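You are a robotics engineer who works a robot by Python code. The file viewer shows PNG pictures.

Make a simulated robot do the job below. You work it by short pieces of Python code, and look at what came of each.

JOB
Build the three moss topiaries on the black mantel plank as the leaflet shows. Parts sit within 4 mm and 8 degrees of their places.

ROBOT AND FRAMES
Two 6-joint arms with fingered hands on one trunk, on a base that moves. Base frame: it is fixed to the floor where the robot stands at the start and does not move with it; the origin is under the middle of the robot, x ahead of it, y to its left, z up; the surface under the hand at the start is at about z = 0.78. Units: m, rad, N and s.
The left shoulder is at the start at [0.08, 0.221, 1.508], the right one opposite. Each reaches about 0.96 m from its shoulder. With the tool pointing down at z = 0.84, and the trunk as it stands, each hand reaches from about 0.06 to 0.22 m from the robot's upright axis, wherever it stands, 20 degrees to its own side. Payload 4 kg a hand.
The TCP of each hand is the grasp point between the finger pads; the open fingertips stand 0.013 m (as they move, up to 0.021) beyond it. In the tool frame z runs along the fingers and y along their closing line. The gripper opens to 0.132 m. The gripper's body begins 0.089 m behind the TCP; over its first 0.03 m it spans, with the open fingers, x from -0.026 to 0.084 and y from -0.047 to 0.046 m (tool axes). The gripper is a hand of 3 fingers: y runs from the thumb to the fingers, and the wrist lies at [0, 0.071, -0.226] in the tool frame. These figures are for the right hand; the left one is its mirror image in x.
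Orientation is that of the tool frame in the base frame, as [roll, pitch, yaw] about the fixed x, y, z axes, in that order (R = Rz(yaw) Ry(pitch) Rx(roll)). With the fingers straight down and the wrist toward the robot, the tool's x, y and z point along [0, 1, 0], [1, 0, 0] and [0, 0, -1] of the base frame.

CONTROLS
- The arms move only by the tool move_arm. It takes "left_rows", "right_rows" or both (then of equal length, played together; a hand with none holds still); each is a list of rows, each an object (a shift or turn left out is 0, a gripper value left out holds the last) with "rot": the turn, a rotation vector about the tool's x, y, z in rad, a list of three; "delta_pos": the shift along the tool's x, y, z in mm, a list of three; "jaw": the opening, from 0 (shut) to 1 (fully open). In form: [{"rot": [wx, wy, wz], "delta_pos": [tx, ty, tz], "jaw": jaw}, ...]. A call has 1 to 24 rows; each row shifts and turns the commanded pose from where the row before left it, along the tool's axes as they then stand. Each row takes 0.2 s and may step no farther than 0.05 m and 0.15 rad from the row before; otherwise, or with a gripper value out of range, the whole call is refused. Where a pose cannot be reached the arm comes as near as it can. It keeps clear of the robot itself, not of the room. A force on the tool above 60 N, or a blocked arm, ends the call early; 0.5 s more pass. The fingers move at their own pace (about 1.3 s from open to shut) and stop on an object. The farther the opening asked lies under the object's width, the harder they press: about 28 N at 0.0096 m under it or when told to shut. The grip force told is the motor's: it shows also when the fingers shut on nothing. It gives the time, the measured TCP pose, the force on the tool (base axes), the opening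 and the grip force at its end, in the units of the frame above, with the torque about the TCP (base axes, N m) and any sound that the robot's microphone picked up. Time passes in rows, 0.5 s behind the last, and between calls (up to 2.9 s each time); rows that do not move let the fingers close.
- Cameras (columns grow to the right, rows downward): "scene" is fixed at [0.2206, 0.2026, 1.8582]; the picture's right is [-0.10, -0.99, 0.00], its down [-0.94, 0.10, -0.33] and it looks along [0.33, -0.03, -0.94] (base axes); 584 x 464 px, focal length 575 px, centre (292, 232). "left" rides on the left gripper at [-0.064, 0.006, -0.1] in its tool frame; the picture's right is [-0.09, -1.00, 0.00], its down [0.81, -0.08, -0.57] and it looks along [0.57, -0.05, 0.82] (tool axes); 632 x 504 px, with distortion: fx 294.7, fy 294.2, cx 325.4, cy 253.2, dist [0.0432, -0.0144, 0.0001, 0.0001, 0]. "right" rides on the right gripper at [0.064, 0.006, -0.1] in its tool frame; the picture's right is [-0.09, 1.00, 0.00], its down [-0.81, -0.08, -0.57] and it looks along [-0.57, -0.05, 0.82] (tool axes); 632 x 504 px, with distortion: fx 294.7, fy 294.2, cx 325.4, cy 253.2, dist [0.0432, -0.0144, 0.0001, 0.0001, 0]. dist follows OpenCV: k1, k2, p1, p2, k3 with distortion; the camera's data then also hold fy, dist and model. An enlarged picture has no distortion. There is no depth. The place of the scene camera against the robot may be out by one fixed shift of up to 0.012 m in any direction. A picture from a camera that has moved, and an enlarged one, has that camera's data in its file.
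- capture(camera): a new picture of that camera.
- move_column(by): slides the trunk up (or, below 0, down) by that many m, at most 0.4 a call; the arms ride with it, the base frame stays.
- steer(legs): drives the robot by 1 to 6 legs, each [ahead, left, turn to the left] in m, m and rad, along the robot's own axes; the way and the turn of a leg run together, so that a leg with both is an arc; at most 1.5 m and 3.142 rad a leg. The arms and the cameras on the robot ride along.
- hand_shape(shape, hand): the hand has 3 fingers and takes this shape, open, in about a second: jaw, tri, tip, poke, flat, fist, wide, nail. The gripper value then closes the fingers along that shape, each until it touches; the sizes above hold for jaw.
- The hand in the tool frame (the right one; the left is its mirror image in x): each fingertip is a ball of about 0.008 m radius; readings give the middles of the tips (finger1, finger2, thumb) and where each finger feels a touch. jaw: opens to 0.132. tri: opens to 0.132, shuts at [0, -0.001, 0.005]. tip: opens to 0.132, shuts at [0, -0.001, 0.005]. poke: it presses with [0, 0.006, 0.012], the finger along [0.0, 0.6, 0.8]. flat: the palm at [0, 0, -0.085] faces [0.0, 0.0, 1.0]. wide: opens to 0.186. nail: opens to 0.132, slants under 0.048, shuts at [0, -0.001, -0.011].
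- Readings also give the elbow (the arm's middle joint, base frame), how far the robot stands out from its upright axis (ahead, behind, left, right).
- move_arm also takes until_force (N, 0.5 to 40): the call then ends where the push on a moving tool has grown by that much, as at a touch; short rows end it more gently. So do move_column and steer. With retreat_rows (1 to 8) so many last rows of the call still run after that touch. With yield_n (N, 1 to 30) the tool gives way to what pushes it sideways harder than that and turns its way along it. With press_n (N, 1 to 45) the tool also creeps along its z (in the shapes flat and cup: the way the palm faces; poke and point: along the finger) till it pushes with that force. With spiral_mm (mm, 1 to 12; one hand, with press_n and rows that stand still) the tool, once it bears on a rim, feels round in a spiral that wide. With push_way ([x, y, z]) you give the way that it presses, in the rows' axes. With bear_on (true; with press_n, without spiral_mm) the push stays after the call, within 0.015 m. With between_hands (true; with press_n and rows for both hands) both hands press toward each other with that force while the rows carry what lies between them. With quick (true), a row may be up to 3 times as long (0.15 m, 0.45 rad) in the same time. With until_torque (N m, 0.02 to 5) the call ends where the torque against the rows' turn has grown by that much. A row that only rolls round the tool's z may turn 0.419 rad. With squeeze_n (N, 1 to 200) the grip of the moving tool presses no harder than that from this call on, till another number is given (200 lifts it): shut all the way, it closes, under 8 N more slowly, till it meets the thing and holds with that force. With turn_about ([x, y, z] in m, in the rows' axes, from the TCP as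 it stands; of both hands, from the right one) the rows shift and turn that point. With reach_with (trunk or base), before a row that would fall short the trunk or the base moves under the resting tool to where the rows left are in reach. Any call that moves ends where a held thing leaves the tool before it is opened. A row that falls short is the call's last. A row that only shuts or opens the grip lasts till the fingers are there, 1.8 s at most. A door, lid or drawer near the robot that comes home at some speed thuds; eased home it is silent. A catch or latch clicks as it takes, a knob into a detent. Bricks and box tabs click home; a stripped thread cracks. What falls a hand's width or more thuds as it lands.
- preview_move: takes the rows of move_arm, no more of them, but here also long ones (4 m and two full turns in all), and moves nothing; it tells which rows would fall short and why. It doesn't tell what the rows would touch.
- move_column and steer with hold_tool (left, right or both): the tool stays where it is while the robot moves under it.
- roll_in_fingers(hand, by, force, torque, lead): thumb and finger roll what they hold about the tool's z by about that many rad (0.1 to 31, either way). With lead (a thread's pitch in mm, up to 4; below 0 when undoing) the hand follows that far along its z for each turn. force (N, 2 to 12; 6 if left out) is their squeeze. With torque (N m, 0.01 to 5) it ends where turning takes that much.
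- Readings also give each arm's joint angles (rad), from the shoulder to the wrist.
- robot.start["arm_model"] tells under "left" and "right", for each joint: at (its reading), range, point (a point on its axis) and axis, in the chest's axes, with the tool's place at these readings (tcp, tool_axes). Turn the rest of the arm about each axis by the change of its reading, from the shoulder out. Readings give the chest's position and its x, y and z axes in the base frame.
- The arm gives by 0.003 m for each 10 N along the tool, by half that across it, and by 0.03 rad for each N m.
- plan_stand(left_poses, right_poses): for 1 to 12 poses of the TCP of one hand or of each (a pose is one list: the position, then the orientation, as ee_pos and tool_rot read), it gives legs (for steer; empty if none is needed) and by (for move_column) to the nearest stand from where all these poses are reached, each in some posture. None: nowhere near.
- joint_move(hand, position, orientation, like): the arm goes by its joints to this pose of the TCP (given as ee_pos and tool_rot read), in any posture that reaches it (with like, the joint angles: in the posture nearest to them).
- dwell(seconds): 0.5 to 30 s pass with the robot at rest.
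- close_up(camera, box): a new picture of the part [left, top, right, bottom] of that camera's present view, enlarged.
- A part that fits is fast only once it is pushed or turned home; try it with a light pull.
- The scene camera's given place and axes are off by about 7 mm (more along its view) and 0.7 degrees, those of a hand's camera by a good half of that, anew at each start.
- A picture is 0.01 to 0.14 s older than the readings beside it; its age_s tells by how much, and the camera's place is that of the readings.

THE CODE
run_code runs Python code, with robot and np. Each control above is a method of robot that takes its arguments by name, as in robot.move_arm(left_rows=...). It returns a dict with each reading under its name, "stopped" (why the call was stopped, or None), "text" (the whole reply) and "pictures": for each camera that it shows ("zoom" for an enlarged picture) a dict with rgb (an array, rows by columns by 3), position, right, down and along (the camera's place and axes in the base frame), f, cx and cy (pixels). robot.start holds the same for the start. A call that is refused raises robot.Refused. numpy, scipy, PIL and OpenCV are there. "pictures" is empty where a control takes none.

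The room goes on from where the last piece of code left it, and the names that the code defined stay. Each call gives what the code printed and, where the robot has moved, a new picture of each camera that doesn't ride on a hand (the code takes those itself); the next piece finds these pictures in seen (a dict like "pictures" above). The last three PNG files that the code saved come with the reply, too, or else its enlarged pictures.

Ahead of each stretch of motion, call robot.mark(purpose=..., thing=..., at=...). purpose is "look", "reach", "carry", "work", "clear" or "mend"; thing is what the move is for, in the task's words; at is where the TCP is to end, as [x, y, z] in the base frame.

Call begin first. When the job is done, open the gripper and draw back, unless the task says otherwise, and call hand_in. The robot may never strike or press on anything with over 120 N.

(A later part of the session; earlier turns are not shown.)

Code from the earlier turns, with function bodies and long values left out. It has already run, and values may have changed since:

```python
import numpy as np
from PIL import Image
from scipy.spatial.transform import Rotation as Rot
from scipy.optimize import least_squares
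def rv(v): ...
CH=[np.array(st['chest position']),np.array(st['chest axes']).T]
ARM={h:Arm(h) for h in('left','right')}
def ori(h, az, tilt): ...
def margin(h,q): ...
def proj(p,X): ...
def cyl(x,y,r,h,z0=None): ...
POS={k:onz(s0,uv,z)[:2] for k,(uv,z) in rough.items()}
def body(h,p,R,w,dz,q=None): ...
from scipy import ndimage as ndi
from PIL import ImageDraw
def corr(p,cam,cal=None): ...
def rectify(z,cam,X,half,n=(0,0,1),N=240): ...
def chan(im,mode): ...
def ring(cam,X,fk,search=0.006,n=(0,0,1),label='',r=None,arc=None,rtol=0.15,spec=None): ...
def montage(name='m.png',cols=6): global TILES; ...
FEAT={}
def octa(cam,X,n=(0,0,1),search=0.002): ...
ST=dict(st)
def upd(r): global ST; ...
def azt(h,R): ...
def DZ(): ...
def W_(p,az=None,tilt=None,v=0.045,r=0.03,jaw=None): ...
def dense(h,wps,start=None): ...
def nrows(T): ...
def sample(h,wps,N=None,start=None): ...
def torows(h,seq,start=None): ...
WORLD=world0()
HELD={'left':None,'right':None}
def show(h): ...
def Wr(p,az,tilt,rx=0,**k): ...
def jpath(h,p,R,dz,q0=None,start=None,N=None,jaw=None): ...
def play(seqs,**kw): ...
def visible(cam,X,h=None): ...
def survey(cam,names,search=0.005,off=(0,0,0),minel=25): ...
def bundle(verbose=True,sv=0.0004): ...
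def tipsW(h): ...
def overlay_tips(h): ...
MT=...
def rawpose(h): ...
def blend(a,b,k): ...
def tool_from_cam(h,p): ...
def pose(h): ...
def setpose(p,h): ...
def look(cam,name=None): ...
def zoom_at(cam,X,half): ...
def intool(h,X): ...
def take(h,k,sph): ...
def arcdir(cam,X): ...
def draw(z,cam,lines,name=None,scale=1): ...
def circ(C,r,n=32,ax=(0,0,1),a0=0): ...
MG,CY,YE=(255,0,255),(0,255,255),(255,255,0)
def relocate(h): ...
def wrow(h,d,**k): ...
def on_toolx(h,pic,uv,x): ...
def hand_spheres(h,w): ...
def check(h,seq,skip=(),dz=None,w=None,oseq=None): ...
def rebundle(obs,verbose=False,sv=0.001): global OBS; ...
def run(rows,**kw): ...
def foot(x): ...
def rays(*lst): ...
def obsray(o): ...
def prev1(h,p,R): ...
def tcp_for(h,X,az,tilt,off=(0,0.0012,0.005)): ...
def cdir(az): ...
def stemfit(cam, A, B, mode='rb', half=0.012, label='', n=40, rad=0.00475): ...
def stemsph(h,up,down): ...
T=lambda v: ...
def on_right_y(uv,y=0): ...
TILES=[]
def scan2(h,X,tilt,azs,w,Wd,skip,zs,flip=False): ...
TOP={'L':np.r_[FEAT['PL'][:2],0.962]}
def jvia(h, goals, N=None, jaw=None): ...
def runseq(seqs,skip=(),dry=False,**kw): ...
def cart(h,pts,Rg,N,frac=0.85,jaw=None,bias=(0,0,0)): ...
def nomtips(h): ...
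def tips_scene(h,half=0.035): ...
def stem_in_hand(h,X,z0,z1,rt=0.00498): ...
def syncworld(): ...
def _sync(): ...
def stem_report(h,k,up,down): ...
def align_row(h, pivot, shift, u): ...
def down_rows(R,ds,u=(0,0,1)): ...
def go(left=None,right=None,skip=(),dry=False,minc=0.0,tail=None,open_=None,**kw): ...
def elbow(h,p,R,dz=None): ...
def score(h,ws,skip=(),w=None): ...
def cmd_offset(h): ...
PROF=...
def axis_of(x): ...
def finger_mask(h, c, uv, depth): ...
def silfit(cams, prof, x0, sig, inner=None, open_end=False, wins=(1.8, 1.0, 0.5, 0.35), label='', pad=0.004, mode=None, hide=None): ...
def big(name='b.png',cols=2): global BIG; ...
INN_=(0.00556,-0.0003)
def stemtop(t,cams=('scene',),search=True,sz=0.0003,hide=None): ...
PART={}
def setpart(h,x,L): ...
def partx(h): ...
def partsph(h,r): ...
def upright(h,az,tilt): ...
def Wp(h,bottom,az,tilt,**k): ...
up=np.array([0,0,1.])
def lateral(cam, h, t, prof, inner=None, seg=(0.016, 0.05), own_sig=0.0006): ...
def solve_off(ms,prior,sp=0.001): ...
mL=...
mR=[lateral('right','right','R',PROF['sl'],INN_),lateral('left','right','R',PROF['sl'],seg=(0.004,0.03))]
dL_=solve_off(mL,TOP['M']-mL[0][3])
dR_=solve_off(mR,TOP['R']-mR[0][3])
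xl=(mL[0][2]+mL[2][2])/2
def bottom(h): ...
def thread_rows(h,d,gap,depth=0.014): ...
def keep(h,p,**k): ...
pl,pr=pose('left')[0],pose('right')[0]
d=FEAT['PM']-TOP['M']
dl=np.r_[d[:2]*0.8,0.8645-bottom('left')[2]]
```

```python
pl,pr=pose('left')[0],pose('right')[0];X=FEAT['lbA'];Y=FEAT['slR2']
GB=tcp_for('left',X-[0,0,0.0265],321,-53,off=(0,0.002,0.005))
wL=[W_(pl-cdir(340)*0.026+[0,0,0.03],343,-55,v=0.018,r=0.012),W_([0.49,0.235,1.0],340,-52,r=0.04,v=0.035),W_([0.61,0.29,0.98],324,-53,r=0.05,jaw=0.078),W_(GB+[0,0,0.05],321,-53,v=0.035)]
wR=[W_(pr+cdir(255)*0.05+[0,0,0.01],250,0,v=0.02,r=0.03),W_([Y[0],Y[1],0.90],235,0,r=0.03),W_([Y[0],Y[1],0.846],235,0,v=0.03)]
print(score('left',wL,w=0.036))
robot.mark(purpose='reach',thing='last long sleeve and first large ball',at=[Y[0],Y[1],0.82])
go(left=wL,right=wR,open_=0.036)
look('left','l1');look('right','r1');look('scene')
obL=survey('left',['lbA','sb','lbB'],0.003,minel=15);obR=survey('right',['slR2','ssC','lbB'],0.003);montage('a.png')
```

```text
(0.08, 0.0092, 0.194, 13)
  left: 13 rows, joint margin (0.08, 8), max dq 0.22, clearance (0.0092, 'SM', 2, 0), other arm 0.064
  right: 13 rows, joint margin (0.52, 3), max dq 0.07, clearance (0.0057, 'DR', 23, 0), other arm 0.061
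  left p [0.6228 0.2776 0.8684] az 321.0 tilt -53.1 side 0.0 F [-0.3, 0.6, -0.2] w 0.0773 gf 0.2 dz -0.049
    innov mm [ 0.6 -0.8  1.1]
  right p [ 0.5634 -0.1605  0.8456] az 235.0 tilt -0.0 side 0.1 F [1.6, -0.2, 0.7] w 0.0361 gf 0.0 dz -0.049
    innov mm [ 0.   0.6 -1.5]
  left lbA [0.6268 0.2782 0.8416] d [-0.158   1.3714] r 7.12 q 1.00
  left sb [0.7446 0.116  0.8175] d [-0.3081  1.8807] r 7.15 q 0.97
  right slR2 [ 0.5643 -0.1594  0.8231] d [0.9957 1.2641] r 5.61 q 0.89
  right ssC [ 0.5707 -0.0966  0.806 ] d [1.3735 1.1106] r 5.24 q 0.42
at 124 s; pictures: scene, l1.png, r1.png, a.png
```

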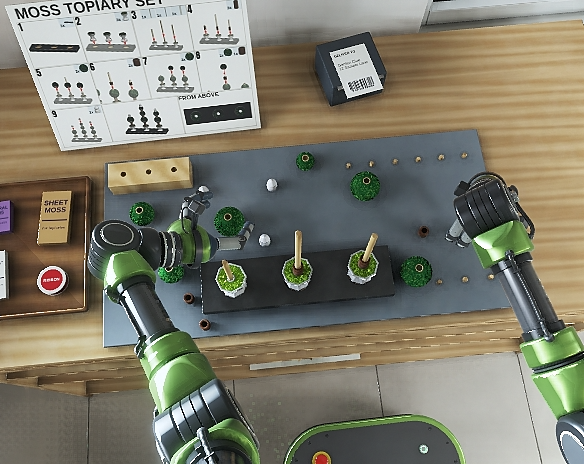

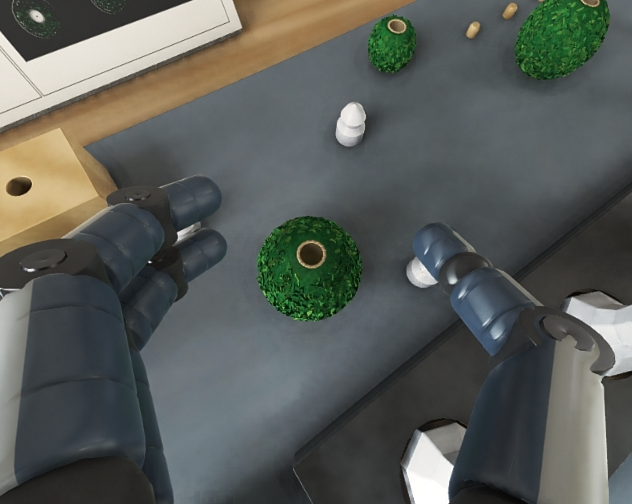

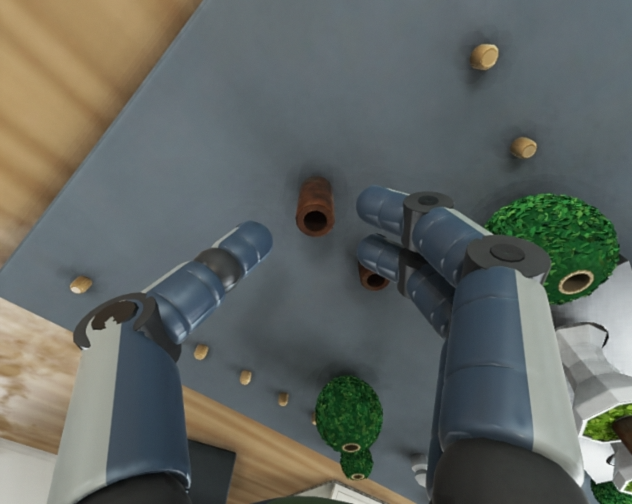

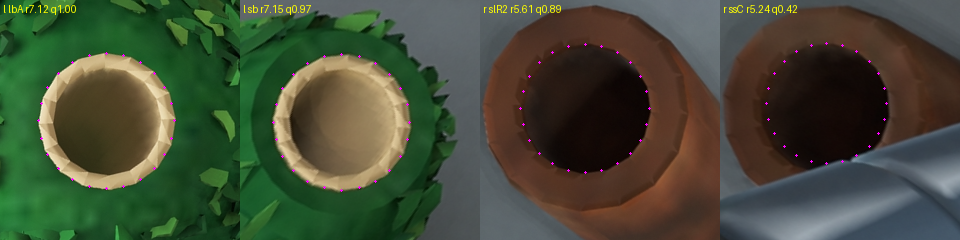

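```python
rebundle(obL+obR)
ims=[]
for k in('fA','fB','fC'):
    X=np.r_[POS[k],0.804];ims.append(np.pad(draw(zoom_at('scene',X,0.02),'scene',[(circ([*POS[k],0.788],0.0105,16),MG)]),((0,40),(0,48),(0,0))))
X=np.r_[POS['fB'],0.804];zf=zoom_at('left',X,0.02)
ims.append(draw(zf,'left',[(circ([*POS['fB'],0.788],0.0105,16),MG),(np.array([[*POS['fB'],0.788+0.005*i] for i in range(8)]),CY)]))
Image.fromarray(np.vstack([np.hstack(ims[:2]),np.hstack(ims[2:])])).save('b.png');print({k:POS[k] for k in('fA','fB','fC')})
draw(zoom_at('scene',[0.5,0.16,0.93],0.12),'scene',[(np.array(list(TOP.values())),MG)],'a.png',1.8);
```

```text
relocate right [-0.2  0.1 -0.  -0.5 -0.7 -0.5]
  relocate left [-0.2  0.  -0.4  0.  -0.7  0.2]
{'fA': array([0.7028, 0.3234]), 'fB': array([0.7026, 0.1865]), 'fC': array([0.5882, 0.2137])}
at 124 s; pictures: b.png, a.png
```

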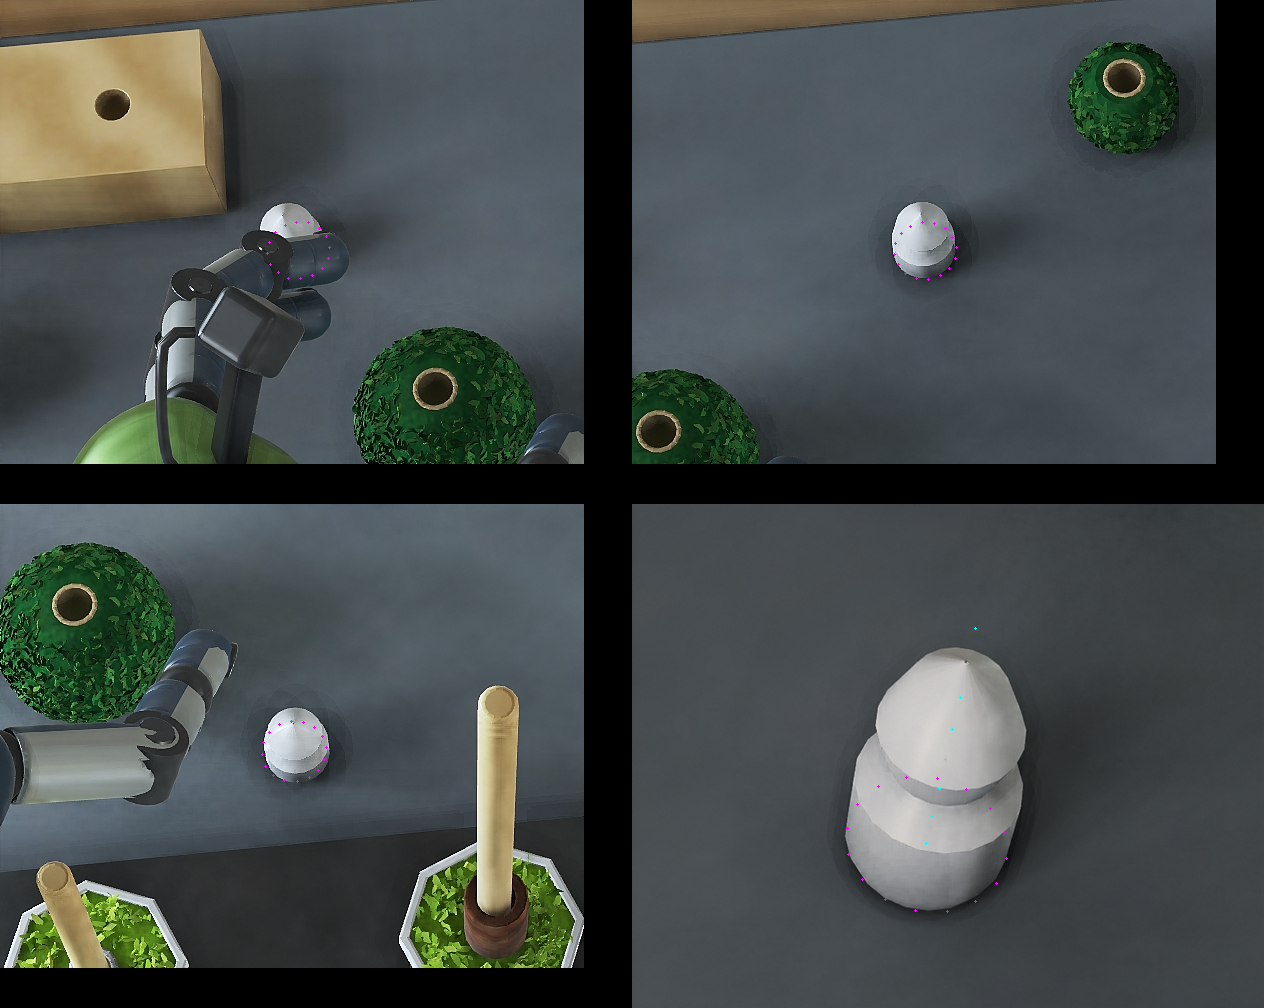

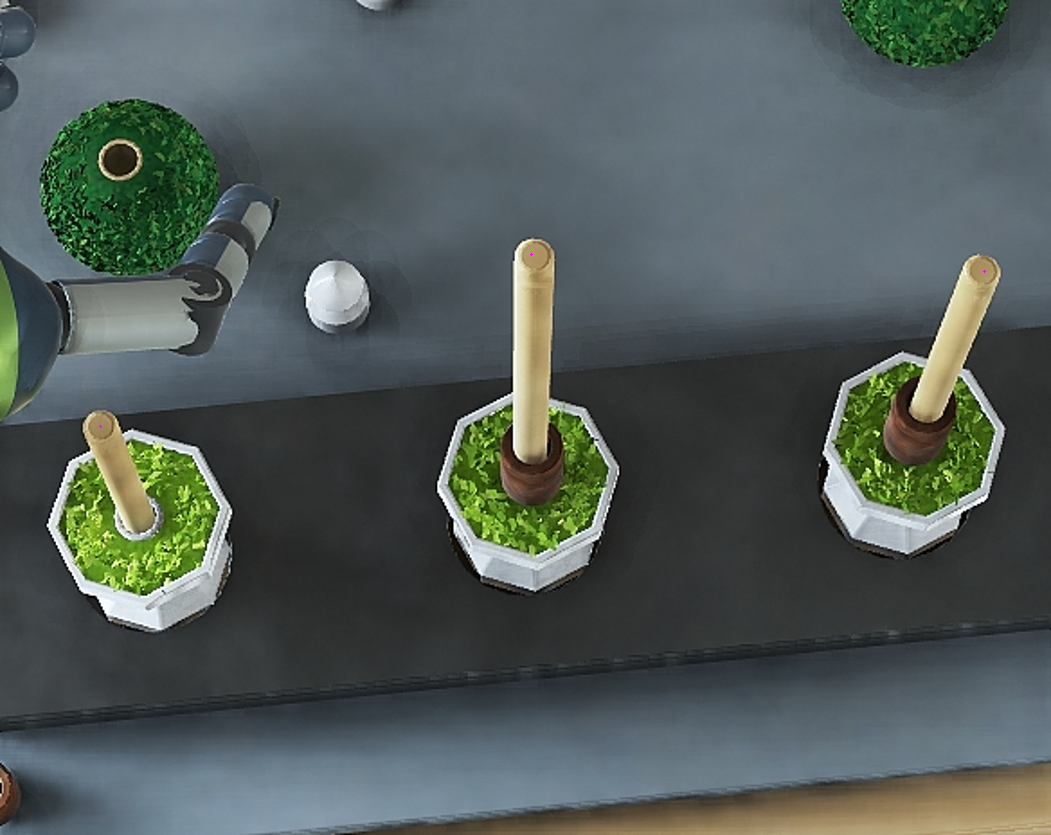

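```python
POS['fB']=POS['fB']+[0.0005,0.0005];POS['fC']=POS['fC']+[0.0003,0];syncworld()
X=FEAT['lbA'];Y=FEAT['slR2']
GB=tcp_for('left',X-[0,0,0.0267],321,-53,off=(0,0.002,0.0048));GR=tcp_for('right',Y-[0,0,0.008],235,0,off=(-0.0005,0.0022,0.0045))
go(left=[W_(GB,321,-53,v=0.02)],right=[W_(GR,235,0,v=0.012)],skip=('lbA','slR2'),tail=[{'jaw':0}],squeeze_n=7)
for h in MT:look(h,h[0]+'1');print(h,ST[h+'_fingertips'],ST.get(h+'_touch'))
look('scene')
xR=silfit(['right'],PROF['sl'],[*Y,0,0],[0.002,0.002,0.001,0.06,0.06],inner=INN_,label='right');setpart('right',xR,0.035)
def ballfit(cam,C,r,label=''):
    # centre of a leafy ball from its green outline, as a ray from cam
    z=zoom_at(cam,C,r*1.25);c=corr(z,cam);n=c['position']-C;D=np.linalg.norm(n);im,e1,e2,s=rectify(z,cam,C,r*1.25,n,N=300)
    f=ndi.gaussian_filter(im.astype(float),(1,1,0));m=(f[...,1]>f[...,2]*1.12+1)&(f[...,1]>f[...,0]*1.1)
    th=np.linspace(0,2*np.pi,120,endpoint=False);rr=np.arange(0.8*r,1.2*r,s/2);px=149.5+np.cos(th)[:,None]*rr/s;py=149.5+np.sin(th)[:,None]*rr/s
    v=ndi.map_coordinates(m.astype(float),[py,px],order=1);ok=(v[:,-6:].mean(1)<0.2)&(v[:,:6].mean(1)>0.6);e=rr[0]+v.sum(1)*s/2
    Q=C+e[:,None]*(np.cos(th)[:,None]*e1+np.sin(th)[:,None]*e2);ok&=~finger_mask(cam,c,proj(c,Q),(Q-c['position'])@c['along']-0.008)
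    ex,ey=(e*np.cos(th))[ok],(e*np.sin(th))[ok];x=least_squares(lambda a:np.hypot(ex-a[0],ey-a[1])-a[2],[0,0,r],loss='cauchy',f_scale=0.0004).x
    I=Image.fromarray(im).resize((240,240));d=ImageDraw.Draw(I)
    for a,b in zip(ex,ey):u,v_=(149.5+a/s)*0.8,(149.5+b/s)*0.8;d.ellipse([u-1,v_-1,u+1,v_+1],fill=MG)
    d.text((3,3),'%s %s r%.2f'%(cam[0],label,x[2]*1000),fill=YE);TILES.append(np.array(I))
    return C+x[0]*e1+x[1]*e2,x[2]*D/np.hypot(D,x[2]),int(ok.sum()),c['position']
for k,cam in(('lbA','left'),('lbA','scene'),('lbB','scene'),('lbC','scene')):
    C=FEAT[k]-[0,0,0.0267];b=ballfit(cam,C,0.0285,k);o=ring(cam,FEAT[k],'ball',0.003,label=k);print(k,cam,(b[0]-C)*1000,b[1:3],'ring',(o['C']-FEAT[k])*1000,o['r'])
montage('a.png');big('b.png')
```

```text
left: 5 rows, joint margin (0.24, 0), max dq 0.10, clearance (0.0076, 'TL', 21, 4), other arm 0.334
  right: 5 rows, joint margin (0.8, 0), max dq 0.03, clearance (0.0179, 'mat', 0, 4), other arm 0.334
  left p [0.6227 0.278  0.8175] az 321.0 tilt -53.0 side 0.0 F [0.4, 0.7, 0.0] w 0.0507 gf 7.1 dz -0.049
    innov mm [-0.2  1.2 -0.5]
  right p [ 0.565  -0.162   0.8194] az 235.0 tilt -0.0 side 0.0 F [0.9, 0.0, 0.3] w 0.0102 gf 6.9 dz -0.049
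    innov mm [ 0.9  1.5 -0.1]
right [[0.012, 0.0137, 0.0048], [-0.0122, 0.0138, 0.0044], [0.0001, -0.013, 0.0041]] [[0.0067, 0.0095, 0.0046], [-0.0072, 0.0088, 0.0047], [0.0003, -0.0058, 0.0033]]
left [[-0.0118, 0.0343, 0.0043], [0.0117, 0.0339, 0.0052], [-0.0001, -0.0341, 0.0035]] [[-0.0098, 0.0284, 0.0055], [0.0108, 0.0283, 0.005], [-0.0005, -0.0269, 0.0028]]
  fit right top [ 0.5616 -0.1605  0.8225] tilt deg [-2.7  1.2] moved mm [-1.9 -0.1 -0.4] inliers [(0.86, 116)]
  in hand right top [ 0.7091  3.7239 -3.0118] u [ 0.0107  0.0506 -0.9987] bottom [ 0.3341  1.9529 31.9413]
lbA left [-0.2984 -0.0499 -0.0745] (np.float64(0.029691955669153194), 110) ring [-0.0777  0.1092  0.    ] 0.007208490430153438
lbA scene [-0.1387  0.0426 -0.0495] (np.float64(0.029412361017892467), 98) ring [-0.2229  0.4448  0.    ] 0.0071506600263103876
lbB scene [-0.0442 -0.013  -0.0164] (np.float64(0.029613193092084635), 120) ring [-0.0414  0.0206  0.    ] 0.0071479381141017605
lbC scene [-0.0933  0.2413 -0.0827] (np.float64(0.029545272413499035), 120) ring [-0.024  -0.0047  0.    ] 0.007151280048883276
at 127 s; pictures: scene, l1.png, a.png, b.png
```

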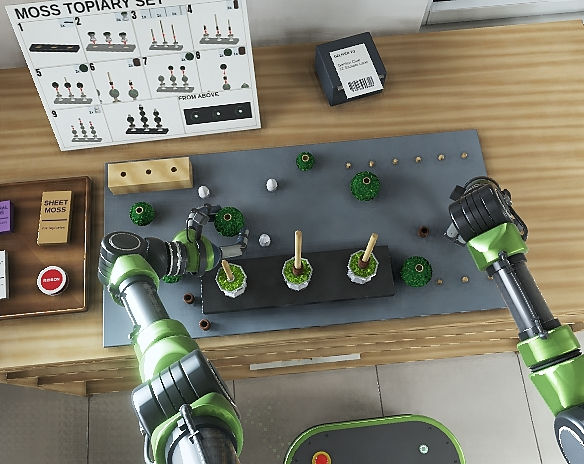

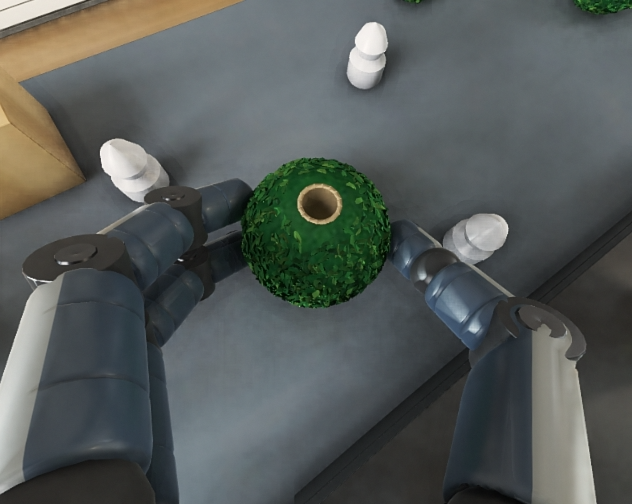

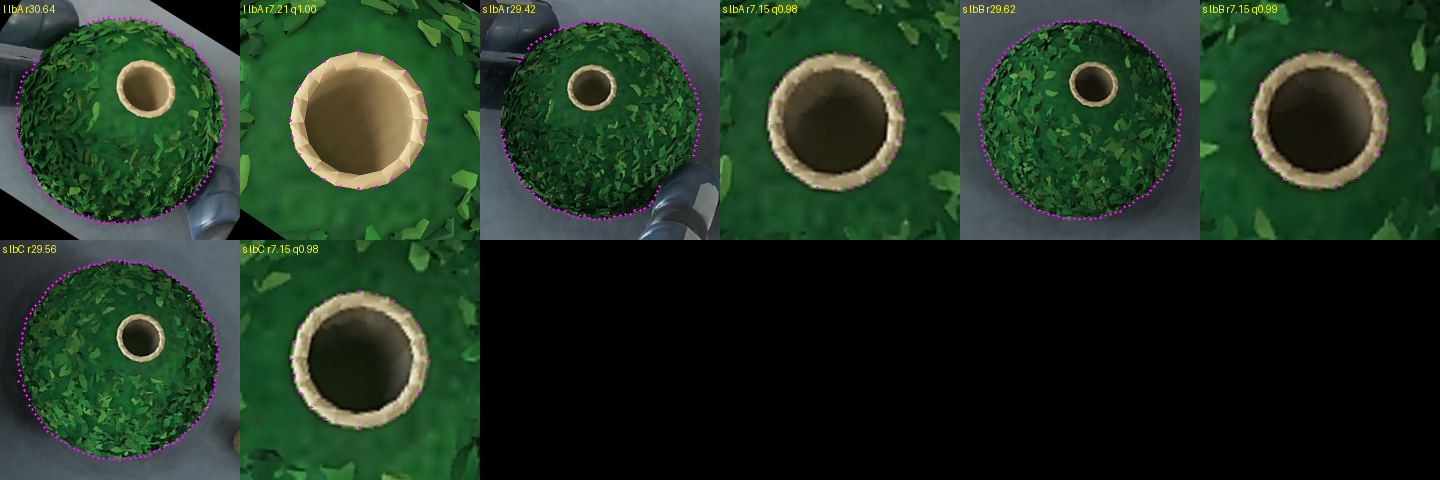

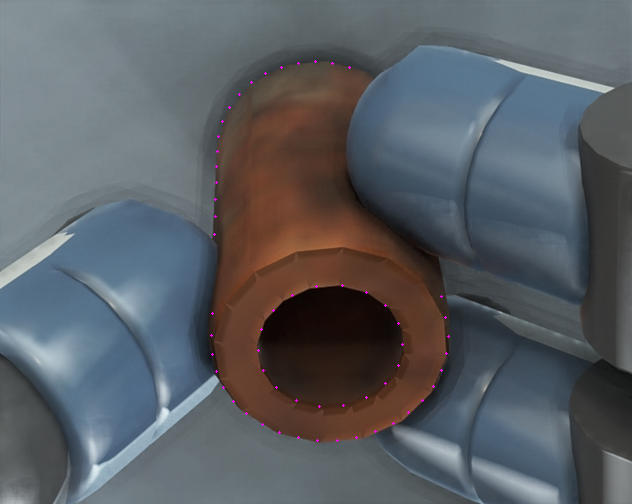

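```python
setpart('left',np.r_[FEAT['lbA'],0,0],0.0535)
take('left','lbA',partsph('left',0.0295));take('right','slR2',partsph('right',0.009))
TOP['L']=stemtop('L');BIG=[]
pl,pr=pose('left')[0],pose('right')[0]
wL=[W_(pl+[0,0,0.035],v=0.012,r=0.015),W_([0.655,0.335,0.95],325,-53)]
wR=[W_(pr+[0,0,0.03],v=0.012,r=0.012),Wp('right',[0.43,-0.02,0.94],262,0,r=0.08),Wp('right',[0.43,0.24,0.985],280,0,r=0.05),Wp('right',TOP['L']+up*0.009,280,0,v=0.025)]
robot.mark(purpose='carry',thing='last long sleeve',at=list(wR[-1]['p']))
go(left=wL,right=wR,skip=('mat',))
look('left','l1');look('right','r1');look('scene')
```

```text
in hand left top [-21.4878   1.9283 -11.1892] u [-0.7989 -0.0001 -0.6014] bottom [21.255   1.9328 20.987 ]
  fit stem L top [0.5013 0.2786 0.962 ] tilt deg [-0.8 -0.5] moved mm [ 0.7  0.6 -0. ] inliers [(0.97, 59)]
  left: 18 rows, joint margin (0.12, 17), max dq 0.05, clearance (0.009, 'TL', 21, 0), other arm 0.031
  right: 18 rows, joint margin (0.42, 9), max dq 0.14, clearance (0.003, 'DR', 17, 8), other arm 0.046
  left p [0.6551 0.335  0.95  ] az 324.9 tilt -53.1 side 0.0 F [-0.4, -0.1, -0.6] w 0.0506 gf 6.7 dz -0.049
    innov mm [ 0.6 -0.1 -0.3]
  right p [0.5049 0.2805 1.0023] az 279.9 tilt -0.6 side 3.0 F [-0.3, -0.1, 0.8] w 0.0101 gf 7.2 dz -0.049
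    innov mm [ 0.7  1.9 -1.5]
at 131 s; pictures: scene, l1.png, r1.png
```

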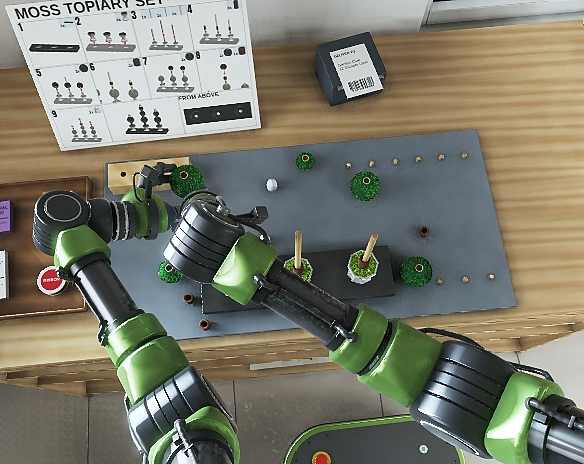

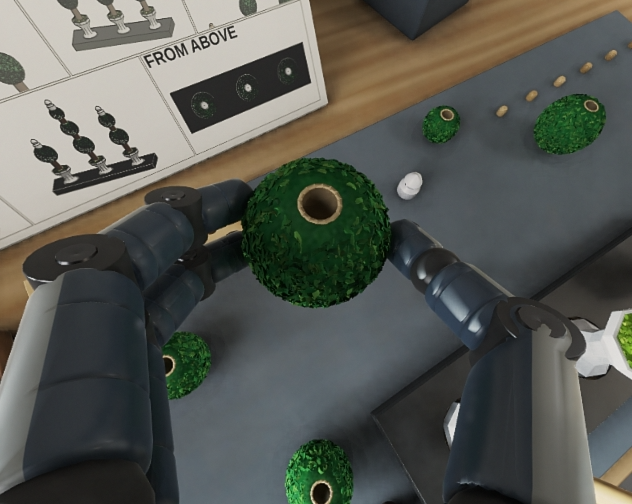

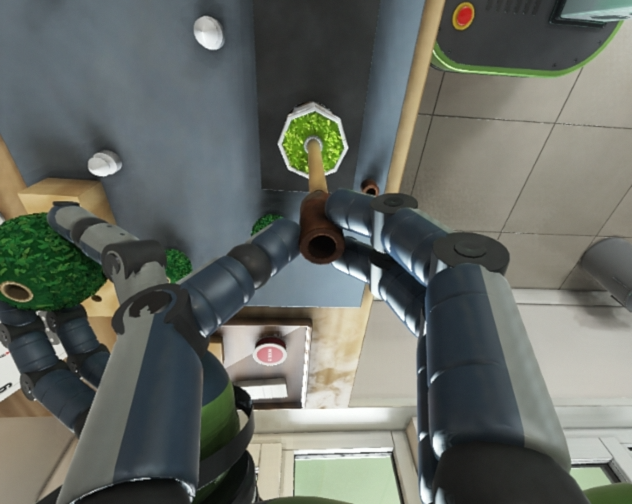

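```python
o=ring('scene',FEAT['PL'],'pot',0.002,label='PL');TILES=[]
ob=survey('right',['PL','ssB'],0.003)
hole=ob[0]['C'];print(hole,FEAT['PL'])
m=lateral('right','right','L',PROF['sl'],INN_,seg=(0.02,0.06));setpart('right',m[2],0.035)
off=(hole-FEAT['PL'])[:2];prior=(TOP['L']-m[3])[:2]+off;d=solve_off([m],prior);print('prior',prior*1000,'d',d*1000)
montage('a.png');big('b.png')
```

```text
right PL [0.5018 0.2776 0.861 ] d [-0.31 -1.2 ] r 7.49 q 0.68
  right ssB [0.4349 0.3373 0.8058] d [-0.1368 -1.399 ] r 5.51 q 0.61
[0.5018 0.2776 0.861 ] [0.5021 0.2788 0.861 ]
  fit right part in right top [0.5018 0.2795 1.0058] tilt deg [0.  0.3] moved mm [0.  0.1 0.1] inliers [(0.86, 116)]
  right: across [0.9857 0.1685] -> -0.82 mm; stem r 5.02, stem off map -0.31; by map [-0.4226 -0.6712 -8.7959]
  in hand right top [ 0.6163  3.6697 -3.0753] u [ 0.0054  0.0511 -0.9987] bottom [ 0.426   1.8828 31.8786]
prior [-0.7326 -1.8712] d [-0.5326 -1.837 ]
at 131 s; pictures: a.png, b.png
```

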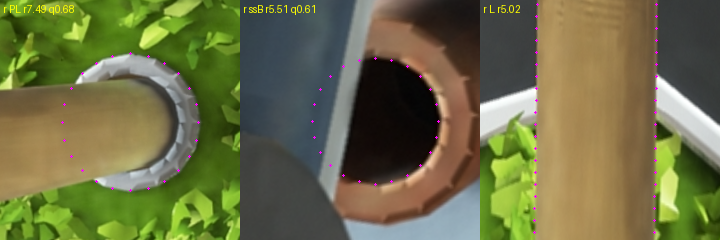

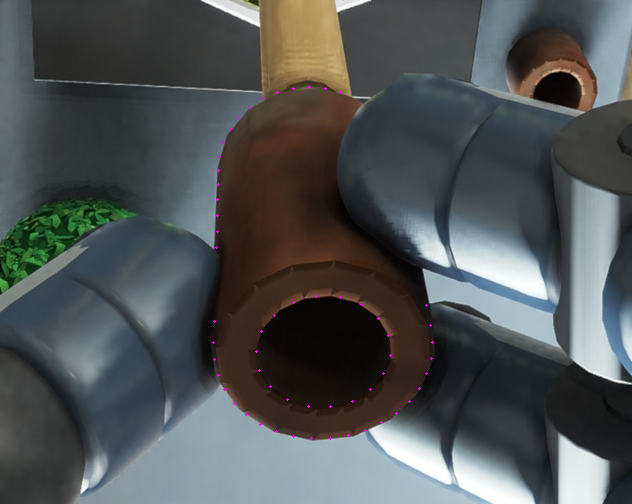

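```python
def thread(h,d,gap,seat,depth=0.012,v=0.02,skip=(),end=(0,0)):
    r=run({h:thread_rows(h,d,gap,depth)},until_force=3);show(h)
    if r['stopped']:return False
    p=pose(h)[0];dz=seat-bottom(h)[2]
    if dz<-0.001:go(**{h:[keep(h,p+[end[0],end[1],dz],v=v)]},skip=skip,minc=-0.001)
    return True
ok=thread('right',[-0.0005,-0.0015],0.0088,0.8628,skip=('DL','TL'),end=(0.0005,0.0002))
look('right','r1')
```

```text
right p [0.5046 0.2791 0.9817] az 279.9 tilt -0.3 side 2.9 F [0.7, -1.1, -0.5] w 0.0105 gf 7.3 dz -0.049
  right: 6 rows, joint margin (0.66, 0), max dq 0.07, clearance (0.029, 'DM', 29, 1), other arm 0.026
  right p [0.5054 0.2794 0.8944] az 279.8 tilt -0.4 side 3.0 F [0.1, -0.3, -0.8] w 0.0106 gf 7.2 dz -0.049
    innov mm [ 2.3  0.7 -1.4]
at 135 s; pictures: scene, r1.png
```

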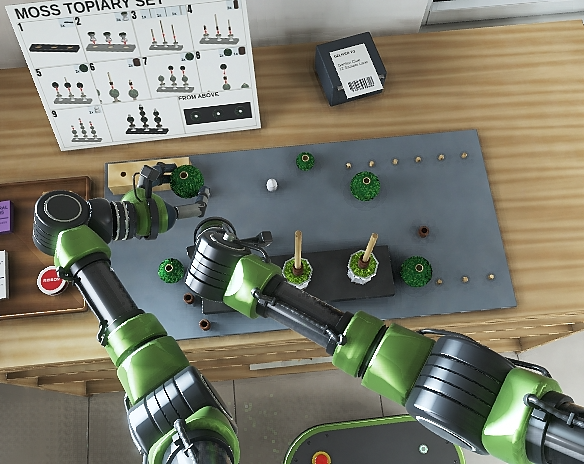

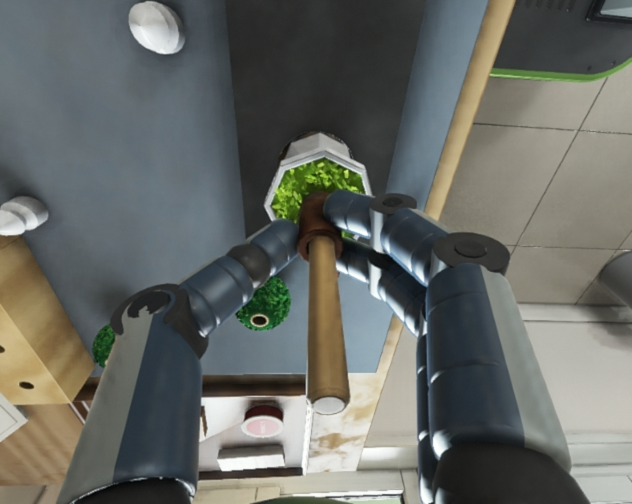

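```python
import time
def wpack(Wd,skip):
    bx=[];sp=[];cy=[]
    for k,cs in Wd.items():
        if k in skip:continue
        for c in cs:
            if c[0]=='box':bx.append(np.r_[c[1],c[2]])
            elif c[0]=='sph':sp.append(np.r_[c[1],c[2]])
            else:cy.append(c)
    return np.array(bx).reshape(-1,6),np.array(sp).reshape(-1,4),np.array(cy).reshape(-1,5)
def fclear(B,pk):
    bx,sp,cy=pk;P_=B[:,None,:3];d=[]
    if len(bx):d.append(np.linalg.norm(np.maximum(np.maximum(bx[None,:,:3]-P_,P_-bx[None,:,3:]),0),axis=2))
    if len(sp):d.append(np.linalg.norm(P_-sp[None,:,:3],axis=2)-sp[None,:,3])
    if len(cy):d.append(np.hypot(np.maximum(np.linalg.norm(P_[...,:2]-cy[None,:,:2],axis=2)-cy[None,:,2],0),np.maximum(np.maximum(P_[...,2]-cy[None,:,4],cy[None,:,3]-P_[...,2]),0)))
    return (np.hstack(d)-B[:,3:4]).min()
def evalpath(h,ws,pk,w,Bo=None,want=0.018):
    S,T,seg=dense(h,ws);n=int(T[-1]*1.5)+3;cs=[];ms=[];es=[];oo=1;ch=CH[0]+[0,0,DZ()];pts=[]
    for x in np.linspace(0,T[-1],n):
        s=np.array([np.interp(x,T,S[:,j]) for j in range(8)]);g=seg[min(np.searchsorted(T,x),len(seg)-1)];ww=w
        for i in range(g+1):ww=ws[i]['jaw'] or ww
        p,R=s[:3],ori(h,s[3],s[4])@rv(s[5:]);B,q=body(h,p,R,ww,DZ())
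        if q is None:return 1e3,None
        if HELD[h] is not None:B=np.r_[B,np.c_[p+HELD[h][:,:3]@R.T,HELD[h][:,3]]]
        cs.append(fclear(B,pk));ms.append(margin(h,q));e=ARM[h].fk(q,ch)[2][2];es.append(abs(e[1]) if e[0]<0.08 else 1);pts.append(p)
        if Bo is not None:oo=min(oo,(np.linalg.norm(B[:,None,:3]-Bo[None,:,:3],axis=2)-B[:,None,3]-Bo[None,:,3]).min())
    cs=np.array(cs);pts=np.array(pts)
    need=np.minimum(want,np.minimum(cs[0]+0.2*np.linalg.norm(pts-pts[0],axis=1),cs[-1]+0.2*np.linalg.norm(pts-pts[-1],axis=1)))
    J=T[-1]+np.linalg.norm(np.diff(pts,axis=0),axis=1).sum()*10+600*np.maximum(need-cs,0).max()+40*max(min(0.14,ms[0],ms[-1])-min(ms),0)+500*max(min(0.196,es[0])-min(es),0)+300*max(0.025-oo,0)
    return J,dict(rows=round(float(T[-1]),1),clear=round(float(cs.min()),4),lack=round(float(np.maximum(need-cs,0).max()),4),margin=round(float(min(ms)),2),elbow=round(float(min(es)),3),other=round(float(oo),3))
def optimise(h,ws,free,skip=(),w=None,other=True,secs=14,want=0.018):
    pk=wpack(WORLD,skip);w=w or ST[h+'_grip_width'];o='left' if h=='right' else 'right'
    Bo=body(o,*pose(o),ST[o+'_grip_width'],DZ())[0] if other else None
    if Bo is not None and HELD[o] is not None:Bo=np.r_[Bo,np.c_[pose(o)[0]+HELD[o][:,:3]@pose(o)[1].T,HELD[o][:,3]]]
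    best=[dict(x) for x in ws];Jb,ib=evalpath(h,best,pk,w,Bo,want);t0=time.time();rng=np.random.default_rng(0);n=0
    while time.time()-t0<secs:
        sg=0.03*(1-(time.time()-t0)/secs)+0.004;c=[dict(x) for x in best];i=rng.choice(free);n+=1
        c[i]['p']=c[i]['p']+rng.normal(0,sg,3)*(rng.random(3)<0.7)
        if c[i]['az'] is not None and rng.random()<0.4:c[i]['az']+=rng.normal(0,sg*300);c[i]['tilt']+=rng.normal(0,sg*150)*(HELD[h] is None)
        J,inf=evalpath(h,c,pk,w,Bo,want)
        if J<Jb:best,Jb,ib=c,J,inf
    print('  opt',h,n,ib,[(np.round(best[i]['p'],3).tolist(),round(best[i]['az']),round(best[i]['tilt'])) for i in free]);return best
HELD['right']=None;WORLD['SL']=cyl(*FEAT['PL'][:2],0.0092,0.035,0.861)
scan2('right',FEAT['lbB'],30,(225,235,245,255),0.078,WORLD,('lbB',),(0.815,0.87))
scan2('right',FEAT['PM'],30,(205,215,225,235),0.056,WORLD,('SM',),(0.923,1.11))
scan2('right',FEAT['lbC'],30,(240,255,270),0.078,WORLD,('lbC',),(0.815,))
```

```text
30 225  | [ 1.01 -0.7  -0.77 -1.41] (0.0125, 'mat', 0) | [ 1.23 -0.6  -0.92 -1.55] (0.0413, 'DR', 33)
30 235  | [ 1.01 -0.53 -0.65 -1.68] (0.0125, 'mat', 0) | [ 1.24 -0.44 -0.81 -1.81] (0.0612, 'DR', 33)
30 245  | [ 0.99 -0.29 -0.55 -2.03] (0.0125, 'mat', 0) | [ 1.22 -0.23 -0.73 -2.11] (0.0675, 'mat', 0)
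30 255  | [ 0.94  0.03 -0.5  -2.45] (0.0125, 'mat', 0) | [ 1.17  0.02 -0.69 -2.44] (0.0675, 'mat', 0)
30 205  | [ 1.44 -0.85 -1.65 -0.98] (0.0112, 'DM', 27) | [ 1.79 -0.94 -1.97 -1.38] (0.037, 'DM', 0)
30 215  | [ 1.52 -0.82 -1.52 -1.13] (0.0111, 'DM', 27) | [ 1.86 -0.86 -1.86 -1.5 ] (0.037, 'DM', 0)
30 225  | [ 1.57 -0.76 -1.38 -1.29] (0.0111, 'DM', 27) | [ 1.92 -0.76 -1.76 -1.63] (0.0369, 'DM', 0)
30 235  | [ 1.61 -0.67 -1.24 -1.46] (0.0111, 'DM', 27) | [ 1.96 -0.63 -1.66 -1.77] (0.0369, 'DM', 0)
30 240  | [ 1.69 -0.34 -0.69 -1.95] (0.0075, 'plank', 1)
30 255  | [ 1.66  0.1  -0.65 -2.54] (0.0125, 'mat', 0)
30 270  | [ 1.59  0.47 -0.75 -3.05] (0.0125, 'mat', 0)
at 135 s; pictures: none, as the robot has not moved
```

```python
pr=pose('right')[0];X=FEAT['lbB'];GB=tcp_for('right',X-[0,0,0.0267],238,30,off=(0,0.0015,0.0048))
ws=[W_(pr+[0,0,0.085],280,0,v=0.035,r=0.015),W_([0.58,0.21,1.06],280,0,r=0.05),W_([0.66,0.03,1.0],245,25,r=0.05,jaw=0.078),W_(GB+[0,0,0.05],238,30,v=0.035)]
ws=optimise('right',ws,[1,2],w=0.036,secs=20)
robot.mark(purpose='reach',thing='second large ball',at=list(GB))
go(right=ws,open_=0.036,minc=0.004)
look('right','r1');look('scene');obR=survey('right',['lbB','sb'],0.003,minel=15);TILES=[];rebundle(obR)
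```

```text
opt right 490 {'rows': 10.5, 'clear': 0.0085, 'lack': 0.0065, 'margin': 0.68, 'elbow': 1.0, 'other': 0.022} [([0.545, 0.267, 1.002], 273, -5), ([0.676, 0.001, 0.87], 238, 31)]
  right: 13 rows, joint margin (0.67, 2), max dq 0.14, clearance (0.0114, 'DL', 1, 2), other arm 0.024
  right p [0.6721 0.0016 0.8679] az 238.0 tilt 30.1 side -0.1 F [-0.9, -0.4, 0.2] w 0.0773 gf 0.1 dz -0.049
    innov mm [ 2.9  1.3 -2.8]
  right lbB [0.6697 0.0049 0.8413] d [-1.5361  0.8498] r 7.13 q 1.00
  right sb [0.7432 0.1143 0.8173] d [-1.7766 -0.0068] r 7.09 q 0.88
  relocate right [ 0.2 -0.2  0.2  1.  -1.   0.4]
at 139 s; pictures: scene, r1.png
```

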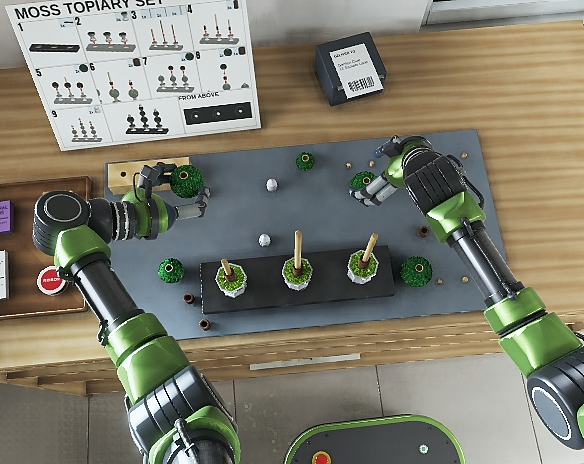

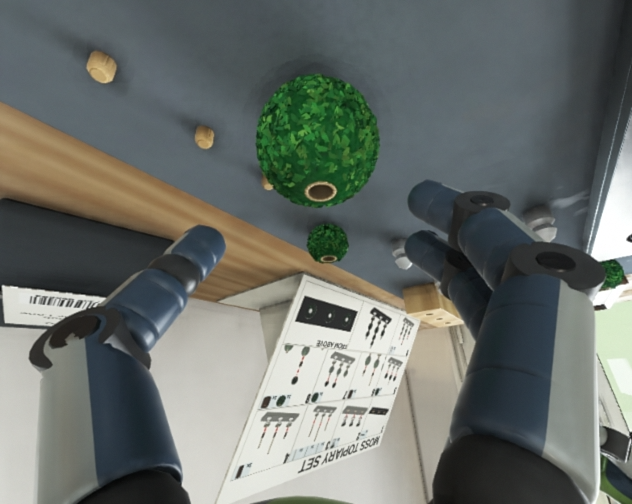

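```python
for t in 'LMR':TOP[t]=stemtop(t)
BIG=[]
X=FEAT['lbB'];GB=tcp_for('right',X-[0,0,0.0267],238,30,off=(0,0.0015,0.0048))
wL=[Wp('left',[0.58,0.305,0.99],335,-53,r=0.04),Wp('left',TOP['L']+up*0.022,345,-53,r=0.012,v=0.035),Wp('left',TOP['L']+up*0.008,345,-53,v=0.015)]
robot.mark(purpose='carry',thing='first large ball',at=list(wL[-1]['p']))
go(left=wL,right=[W_(GB,238,30,v=0.02)],skip=('lbB',),tail=[{'jaw':0}],squeeze_n=7,minc=0.003)
for h in MT:look(h,h[0]+'1');print(h,ST.get(h+'_touch'))
look('scene')
```

```text
fit stem L top [0.5033 0.2789 0.962 ] tilt deg [ 0.2 -0.2] moved mm [ 0.8  0.6 -0. ] inliers [(0.98, 60)]
  fit stem M top [0.4996 0.1582 1.071 ] tilt deg [-0.6 -0.1] moved mm [0.6 0.1 0. ] inliers [(1.0, 61)]
  fit stem R top [0.4993 0.0393 1.021 ] tilt deg [-0.4  0.2] moved mm [ 0.8 -0.   0. ] inliers [(1.0, 62)]
  left: 7 rows, joint margin (0.09, 1), max dq 0.28, clearance (0.0052, 'DL', 48, 6), other arm 0.249
  right: 7 rows, joint margin (0.97, 6), max dq 0.04, clearance (0.0121, 'mat', 0, 6), other arm 0.240
  left p [0.4987 0.2778 0.9995] az 345.0 tilt -52.9 side 0.0 F [-0.5, -0.6, 0.7] w 0.0506 gf 7.1 dz -0.050
    innov mm [-1.2 -1.3 -0.6]
  right p [0.6711 0.0013 0.8189] az 238.0 tilt 30.0 side 0.0 F [-0.5, -0.7, 0.2] w 0.0509 gf 6.8 dz -0.050
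    innov mm [-0.7  0.7  0.1]
right [[0.0098, 0.0277, 0.0057], [-0.0104, 0.0283, 0.0065], [0.0006, -0.0273, 0.0035]]
left [[-0.0094, 0.0282, 0.0053], [0.01, 0.0275, 0.0045], [-0.0003, -0.027, 0.0031]]
at 142 s; pictures: scene, r1.png, l1.png
```

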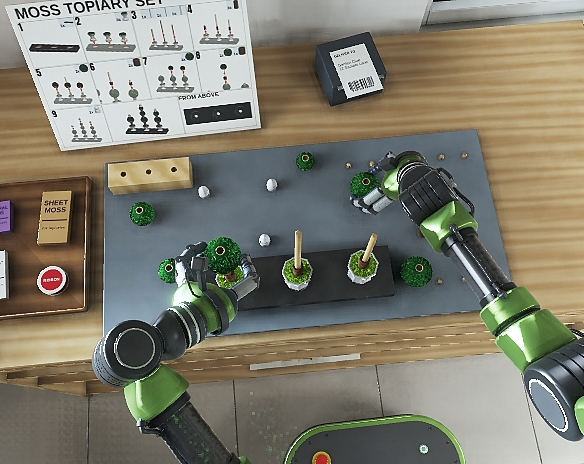

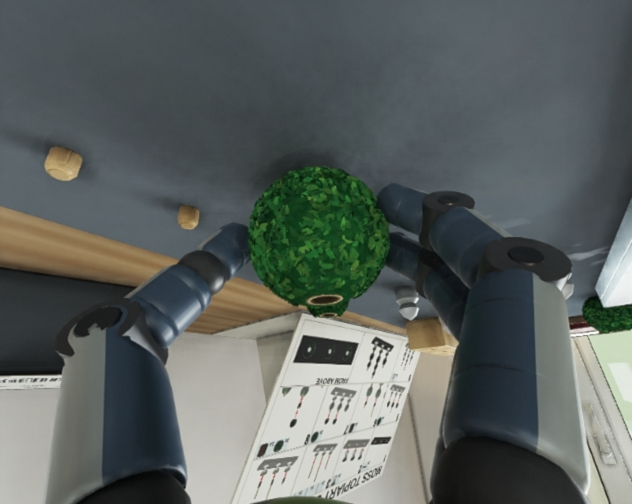

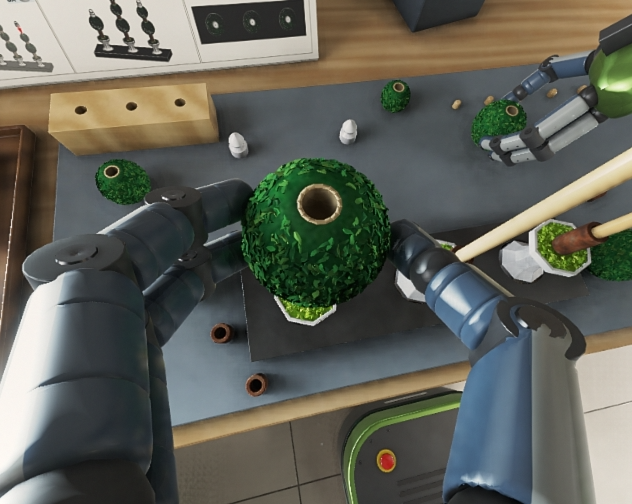

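```python
BR={'lb':(0.0296,0.0535),'mb':(0.0236,0.0413),'sb':(0.0176,0.0293)}
def ballpose(h,cam,kd,search=0.003):
    x=partx(h);L=PART[h]['L'];u=axis_of(x);C0=x[:3]-u*L/2
    C,r,n,o=ballfit(cam,C0,BR[kd][0],h);d=C-o;C=o+d*(C0[2]-o[2])/d[2]
    g=ring(cam,C+u*L/2,'ball',search,n=u,label=h);T_=g['C'];d=T_-o;T_=o+d*(C[2]+L/2*u[2]-o[2])/d[2]
    u2=(T_-C)/np.linalg.norm(T_-C);print('  ball',h,'in',cam,'centre off',np.round((C-C0)*1000,2),'r %.2f n %d'%(r*1000,n),'ring r %.2f q %.2f'%(g['r']*1000,g['q']),'tilt deg',np.round(np.degrees(u2[:2]),1))
    return C,u2
Cs,us=ballpose('left','scene','lb');Cl,ul=ballpose('left','left','lb')
setpart('right',np.r_[FEAT['lbB'],0,0],0.0535);ballpose('right','right','lb');ballpose('right','scene','lb');ballpose('right','left','lb')
obL=survey('left',['mbB','sb','ssA','ssB'],0.003);montage('a.png')
print((TOP['L']-(Cs-us*0.0267))*1000)
```

```text
ball left in scene centre off [-1.11 -0.79  0.  ] r 29.50 n 66 ring r 7.15 q 0.94 tilt deg [-0.   0.2]
  ball left in left centre off [-0.43 -0.14  0.  ] r 29.77 n 97 ring r 7.22 q 0.98 tilt deg [0.7 0.5]
  in hand right top [-13.4434   1.3304 -18.2771] u [-0.5     0.0005 -0.866 ] bottom [13.3088  1.3017 28.0539]
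  ball right in right centre off [-0.47  0.6   0.  ] r 29.32 n 110 ring r 6.99 q 0.28 tilt deg [-1.2  1.3]
  ball right in scene centre off [-1.38  0.52  0.  ] r 29.77 n 62 ring r 7.19 q 0.84 tilt deg [-0.8  1.4]
  ball right in left centre off [ 1.18 -0.32  0.  ] r 29.76 n 67 ring r 7.35 q 0.54 tilt deg [-1.   0.8]
  left mbB [0.6663 0.4475 0.8293] d [1.1639 0.6737] r 7.14 q 0.96
  left sb [0.7476 0.1139 0.8173] d [ 2.6616 -0.3645] r 7.21 q 0.94
  left ssA [0.4893 0.3658 0.8059] d [1.1457 0.2974] r 5.57 q 0.93
  left ssB [0.4361 0.3391 0.8059] d [1.166  0.3982] r 5.58 q 0.86
[ 1.2586  1.4079 -7.8779]
at 142 s; pictures: a.png
```

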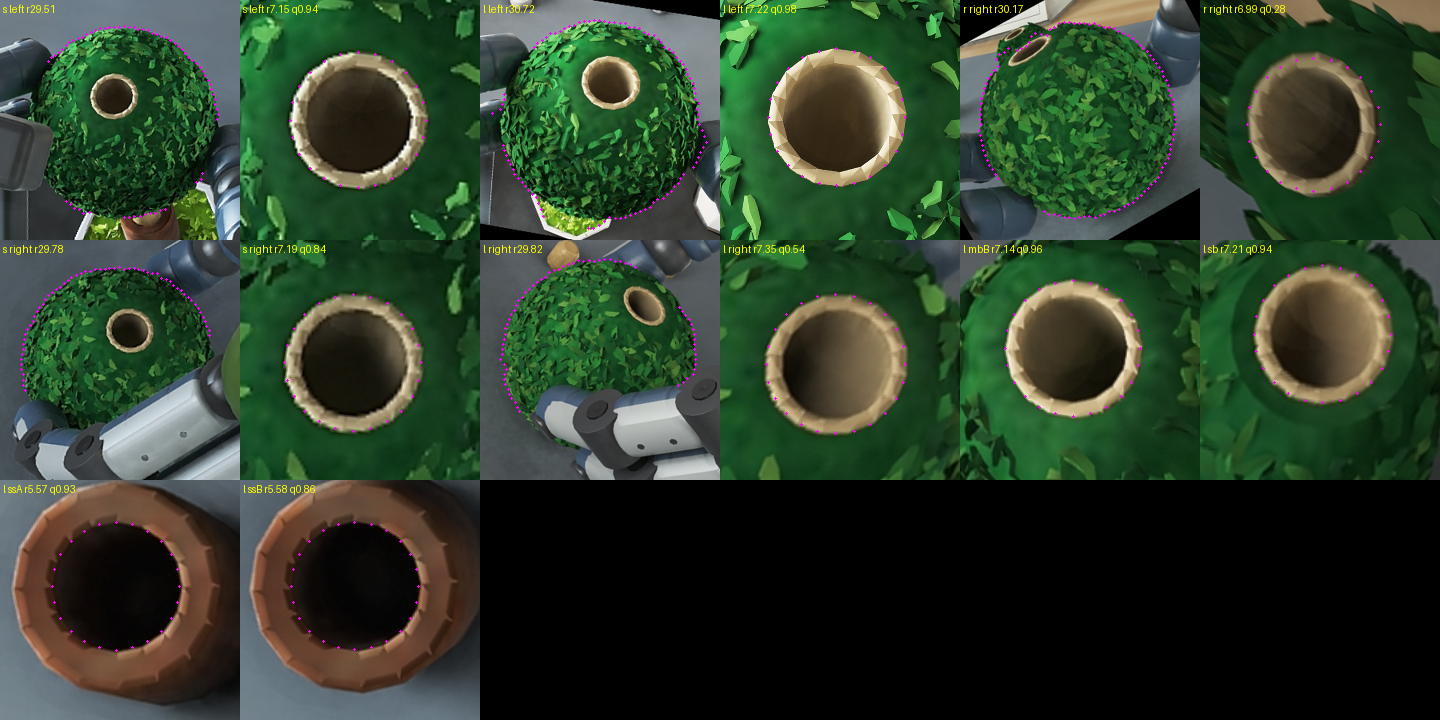

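```python
u_=np.array([-0.017,0.023,1]);setpart('right',np.r_[FEAT['lbB']+[-0.0007,0.00055,0]+u_*[0.0267,0.0267,0],u_[:2]],0.0535)
take('right','lbB',partsph('right',0.0295))
robot.mark(purpose='carry',thing='first large ball',at=list(pose('left')[0]-[0,0,0.073]))
ok=thread('left',[0.0014,0.0014],0.008,0.8972,skip=('DL','SL'))
look('left','l1');look('scene')
draw(zoom_at('scene',[0.5,0.28,0.91],0.05),'scene',[(np.array([TOP['L']]),MG)],'a.png');
```

```text
in hand right top [-13.7688   2.9258 -18.0883] u [-0.5089  0.0271 -0.8604] bottom [13.4586  1.4744 27.9423]
  left p [0.5001 0.279  0.9795] az 345.0 tilt -53.0 side 0.0 F [0.3, -0.5, -0.9] w 0.0506 gf 6.8 dz -0.050
  left: 5 rows, joint margin (0.28, 0), max dq 0.04, clearance (0.0329, 'TL', 48, 4), other arm 0.246
  left p [0.5    0.2789 0.927 ] az 344.9 tilt -53.1 side 0.0 F [-0.2, 0.7, 0.0] w 0.0506 gf 6.8 dz -0.050
    innov mm [-0.4 -0.6  2.6]
at 145 s; pictures: scene, l1.png, a.png
```

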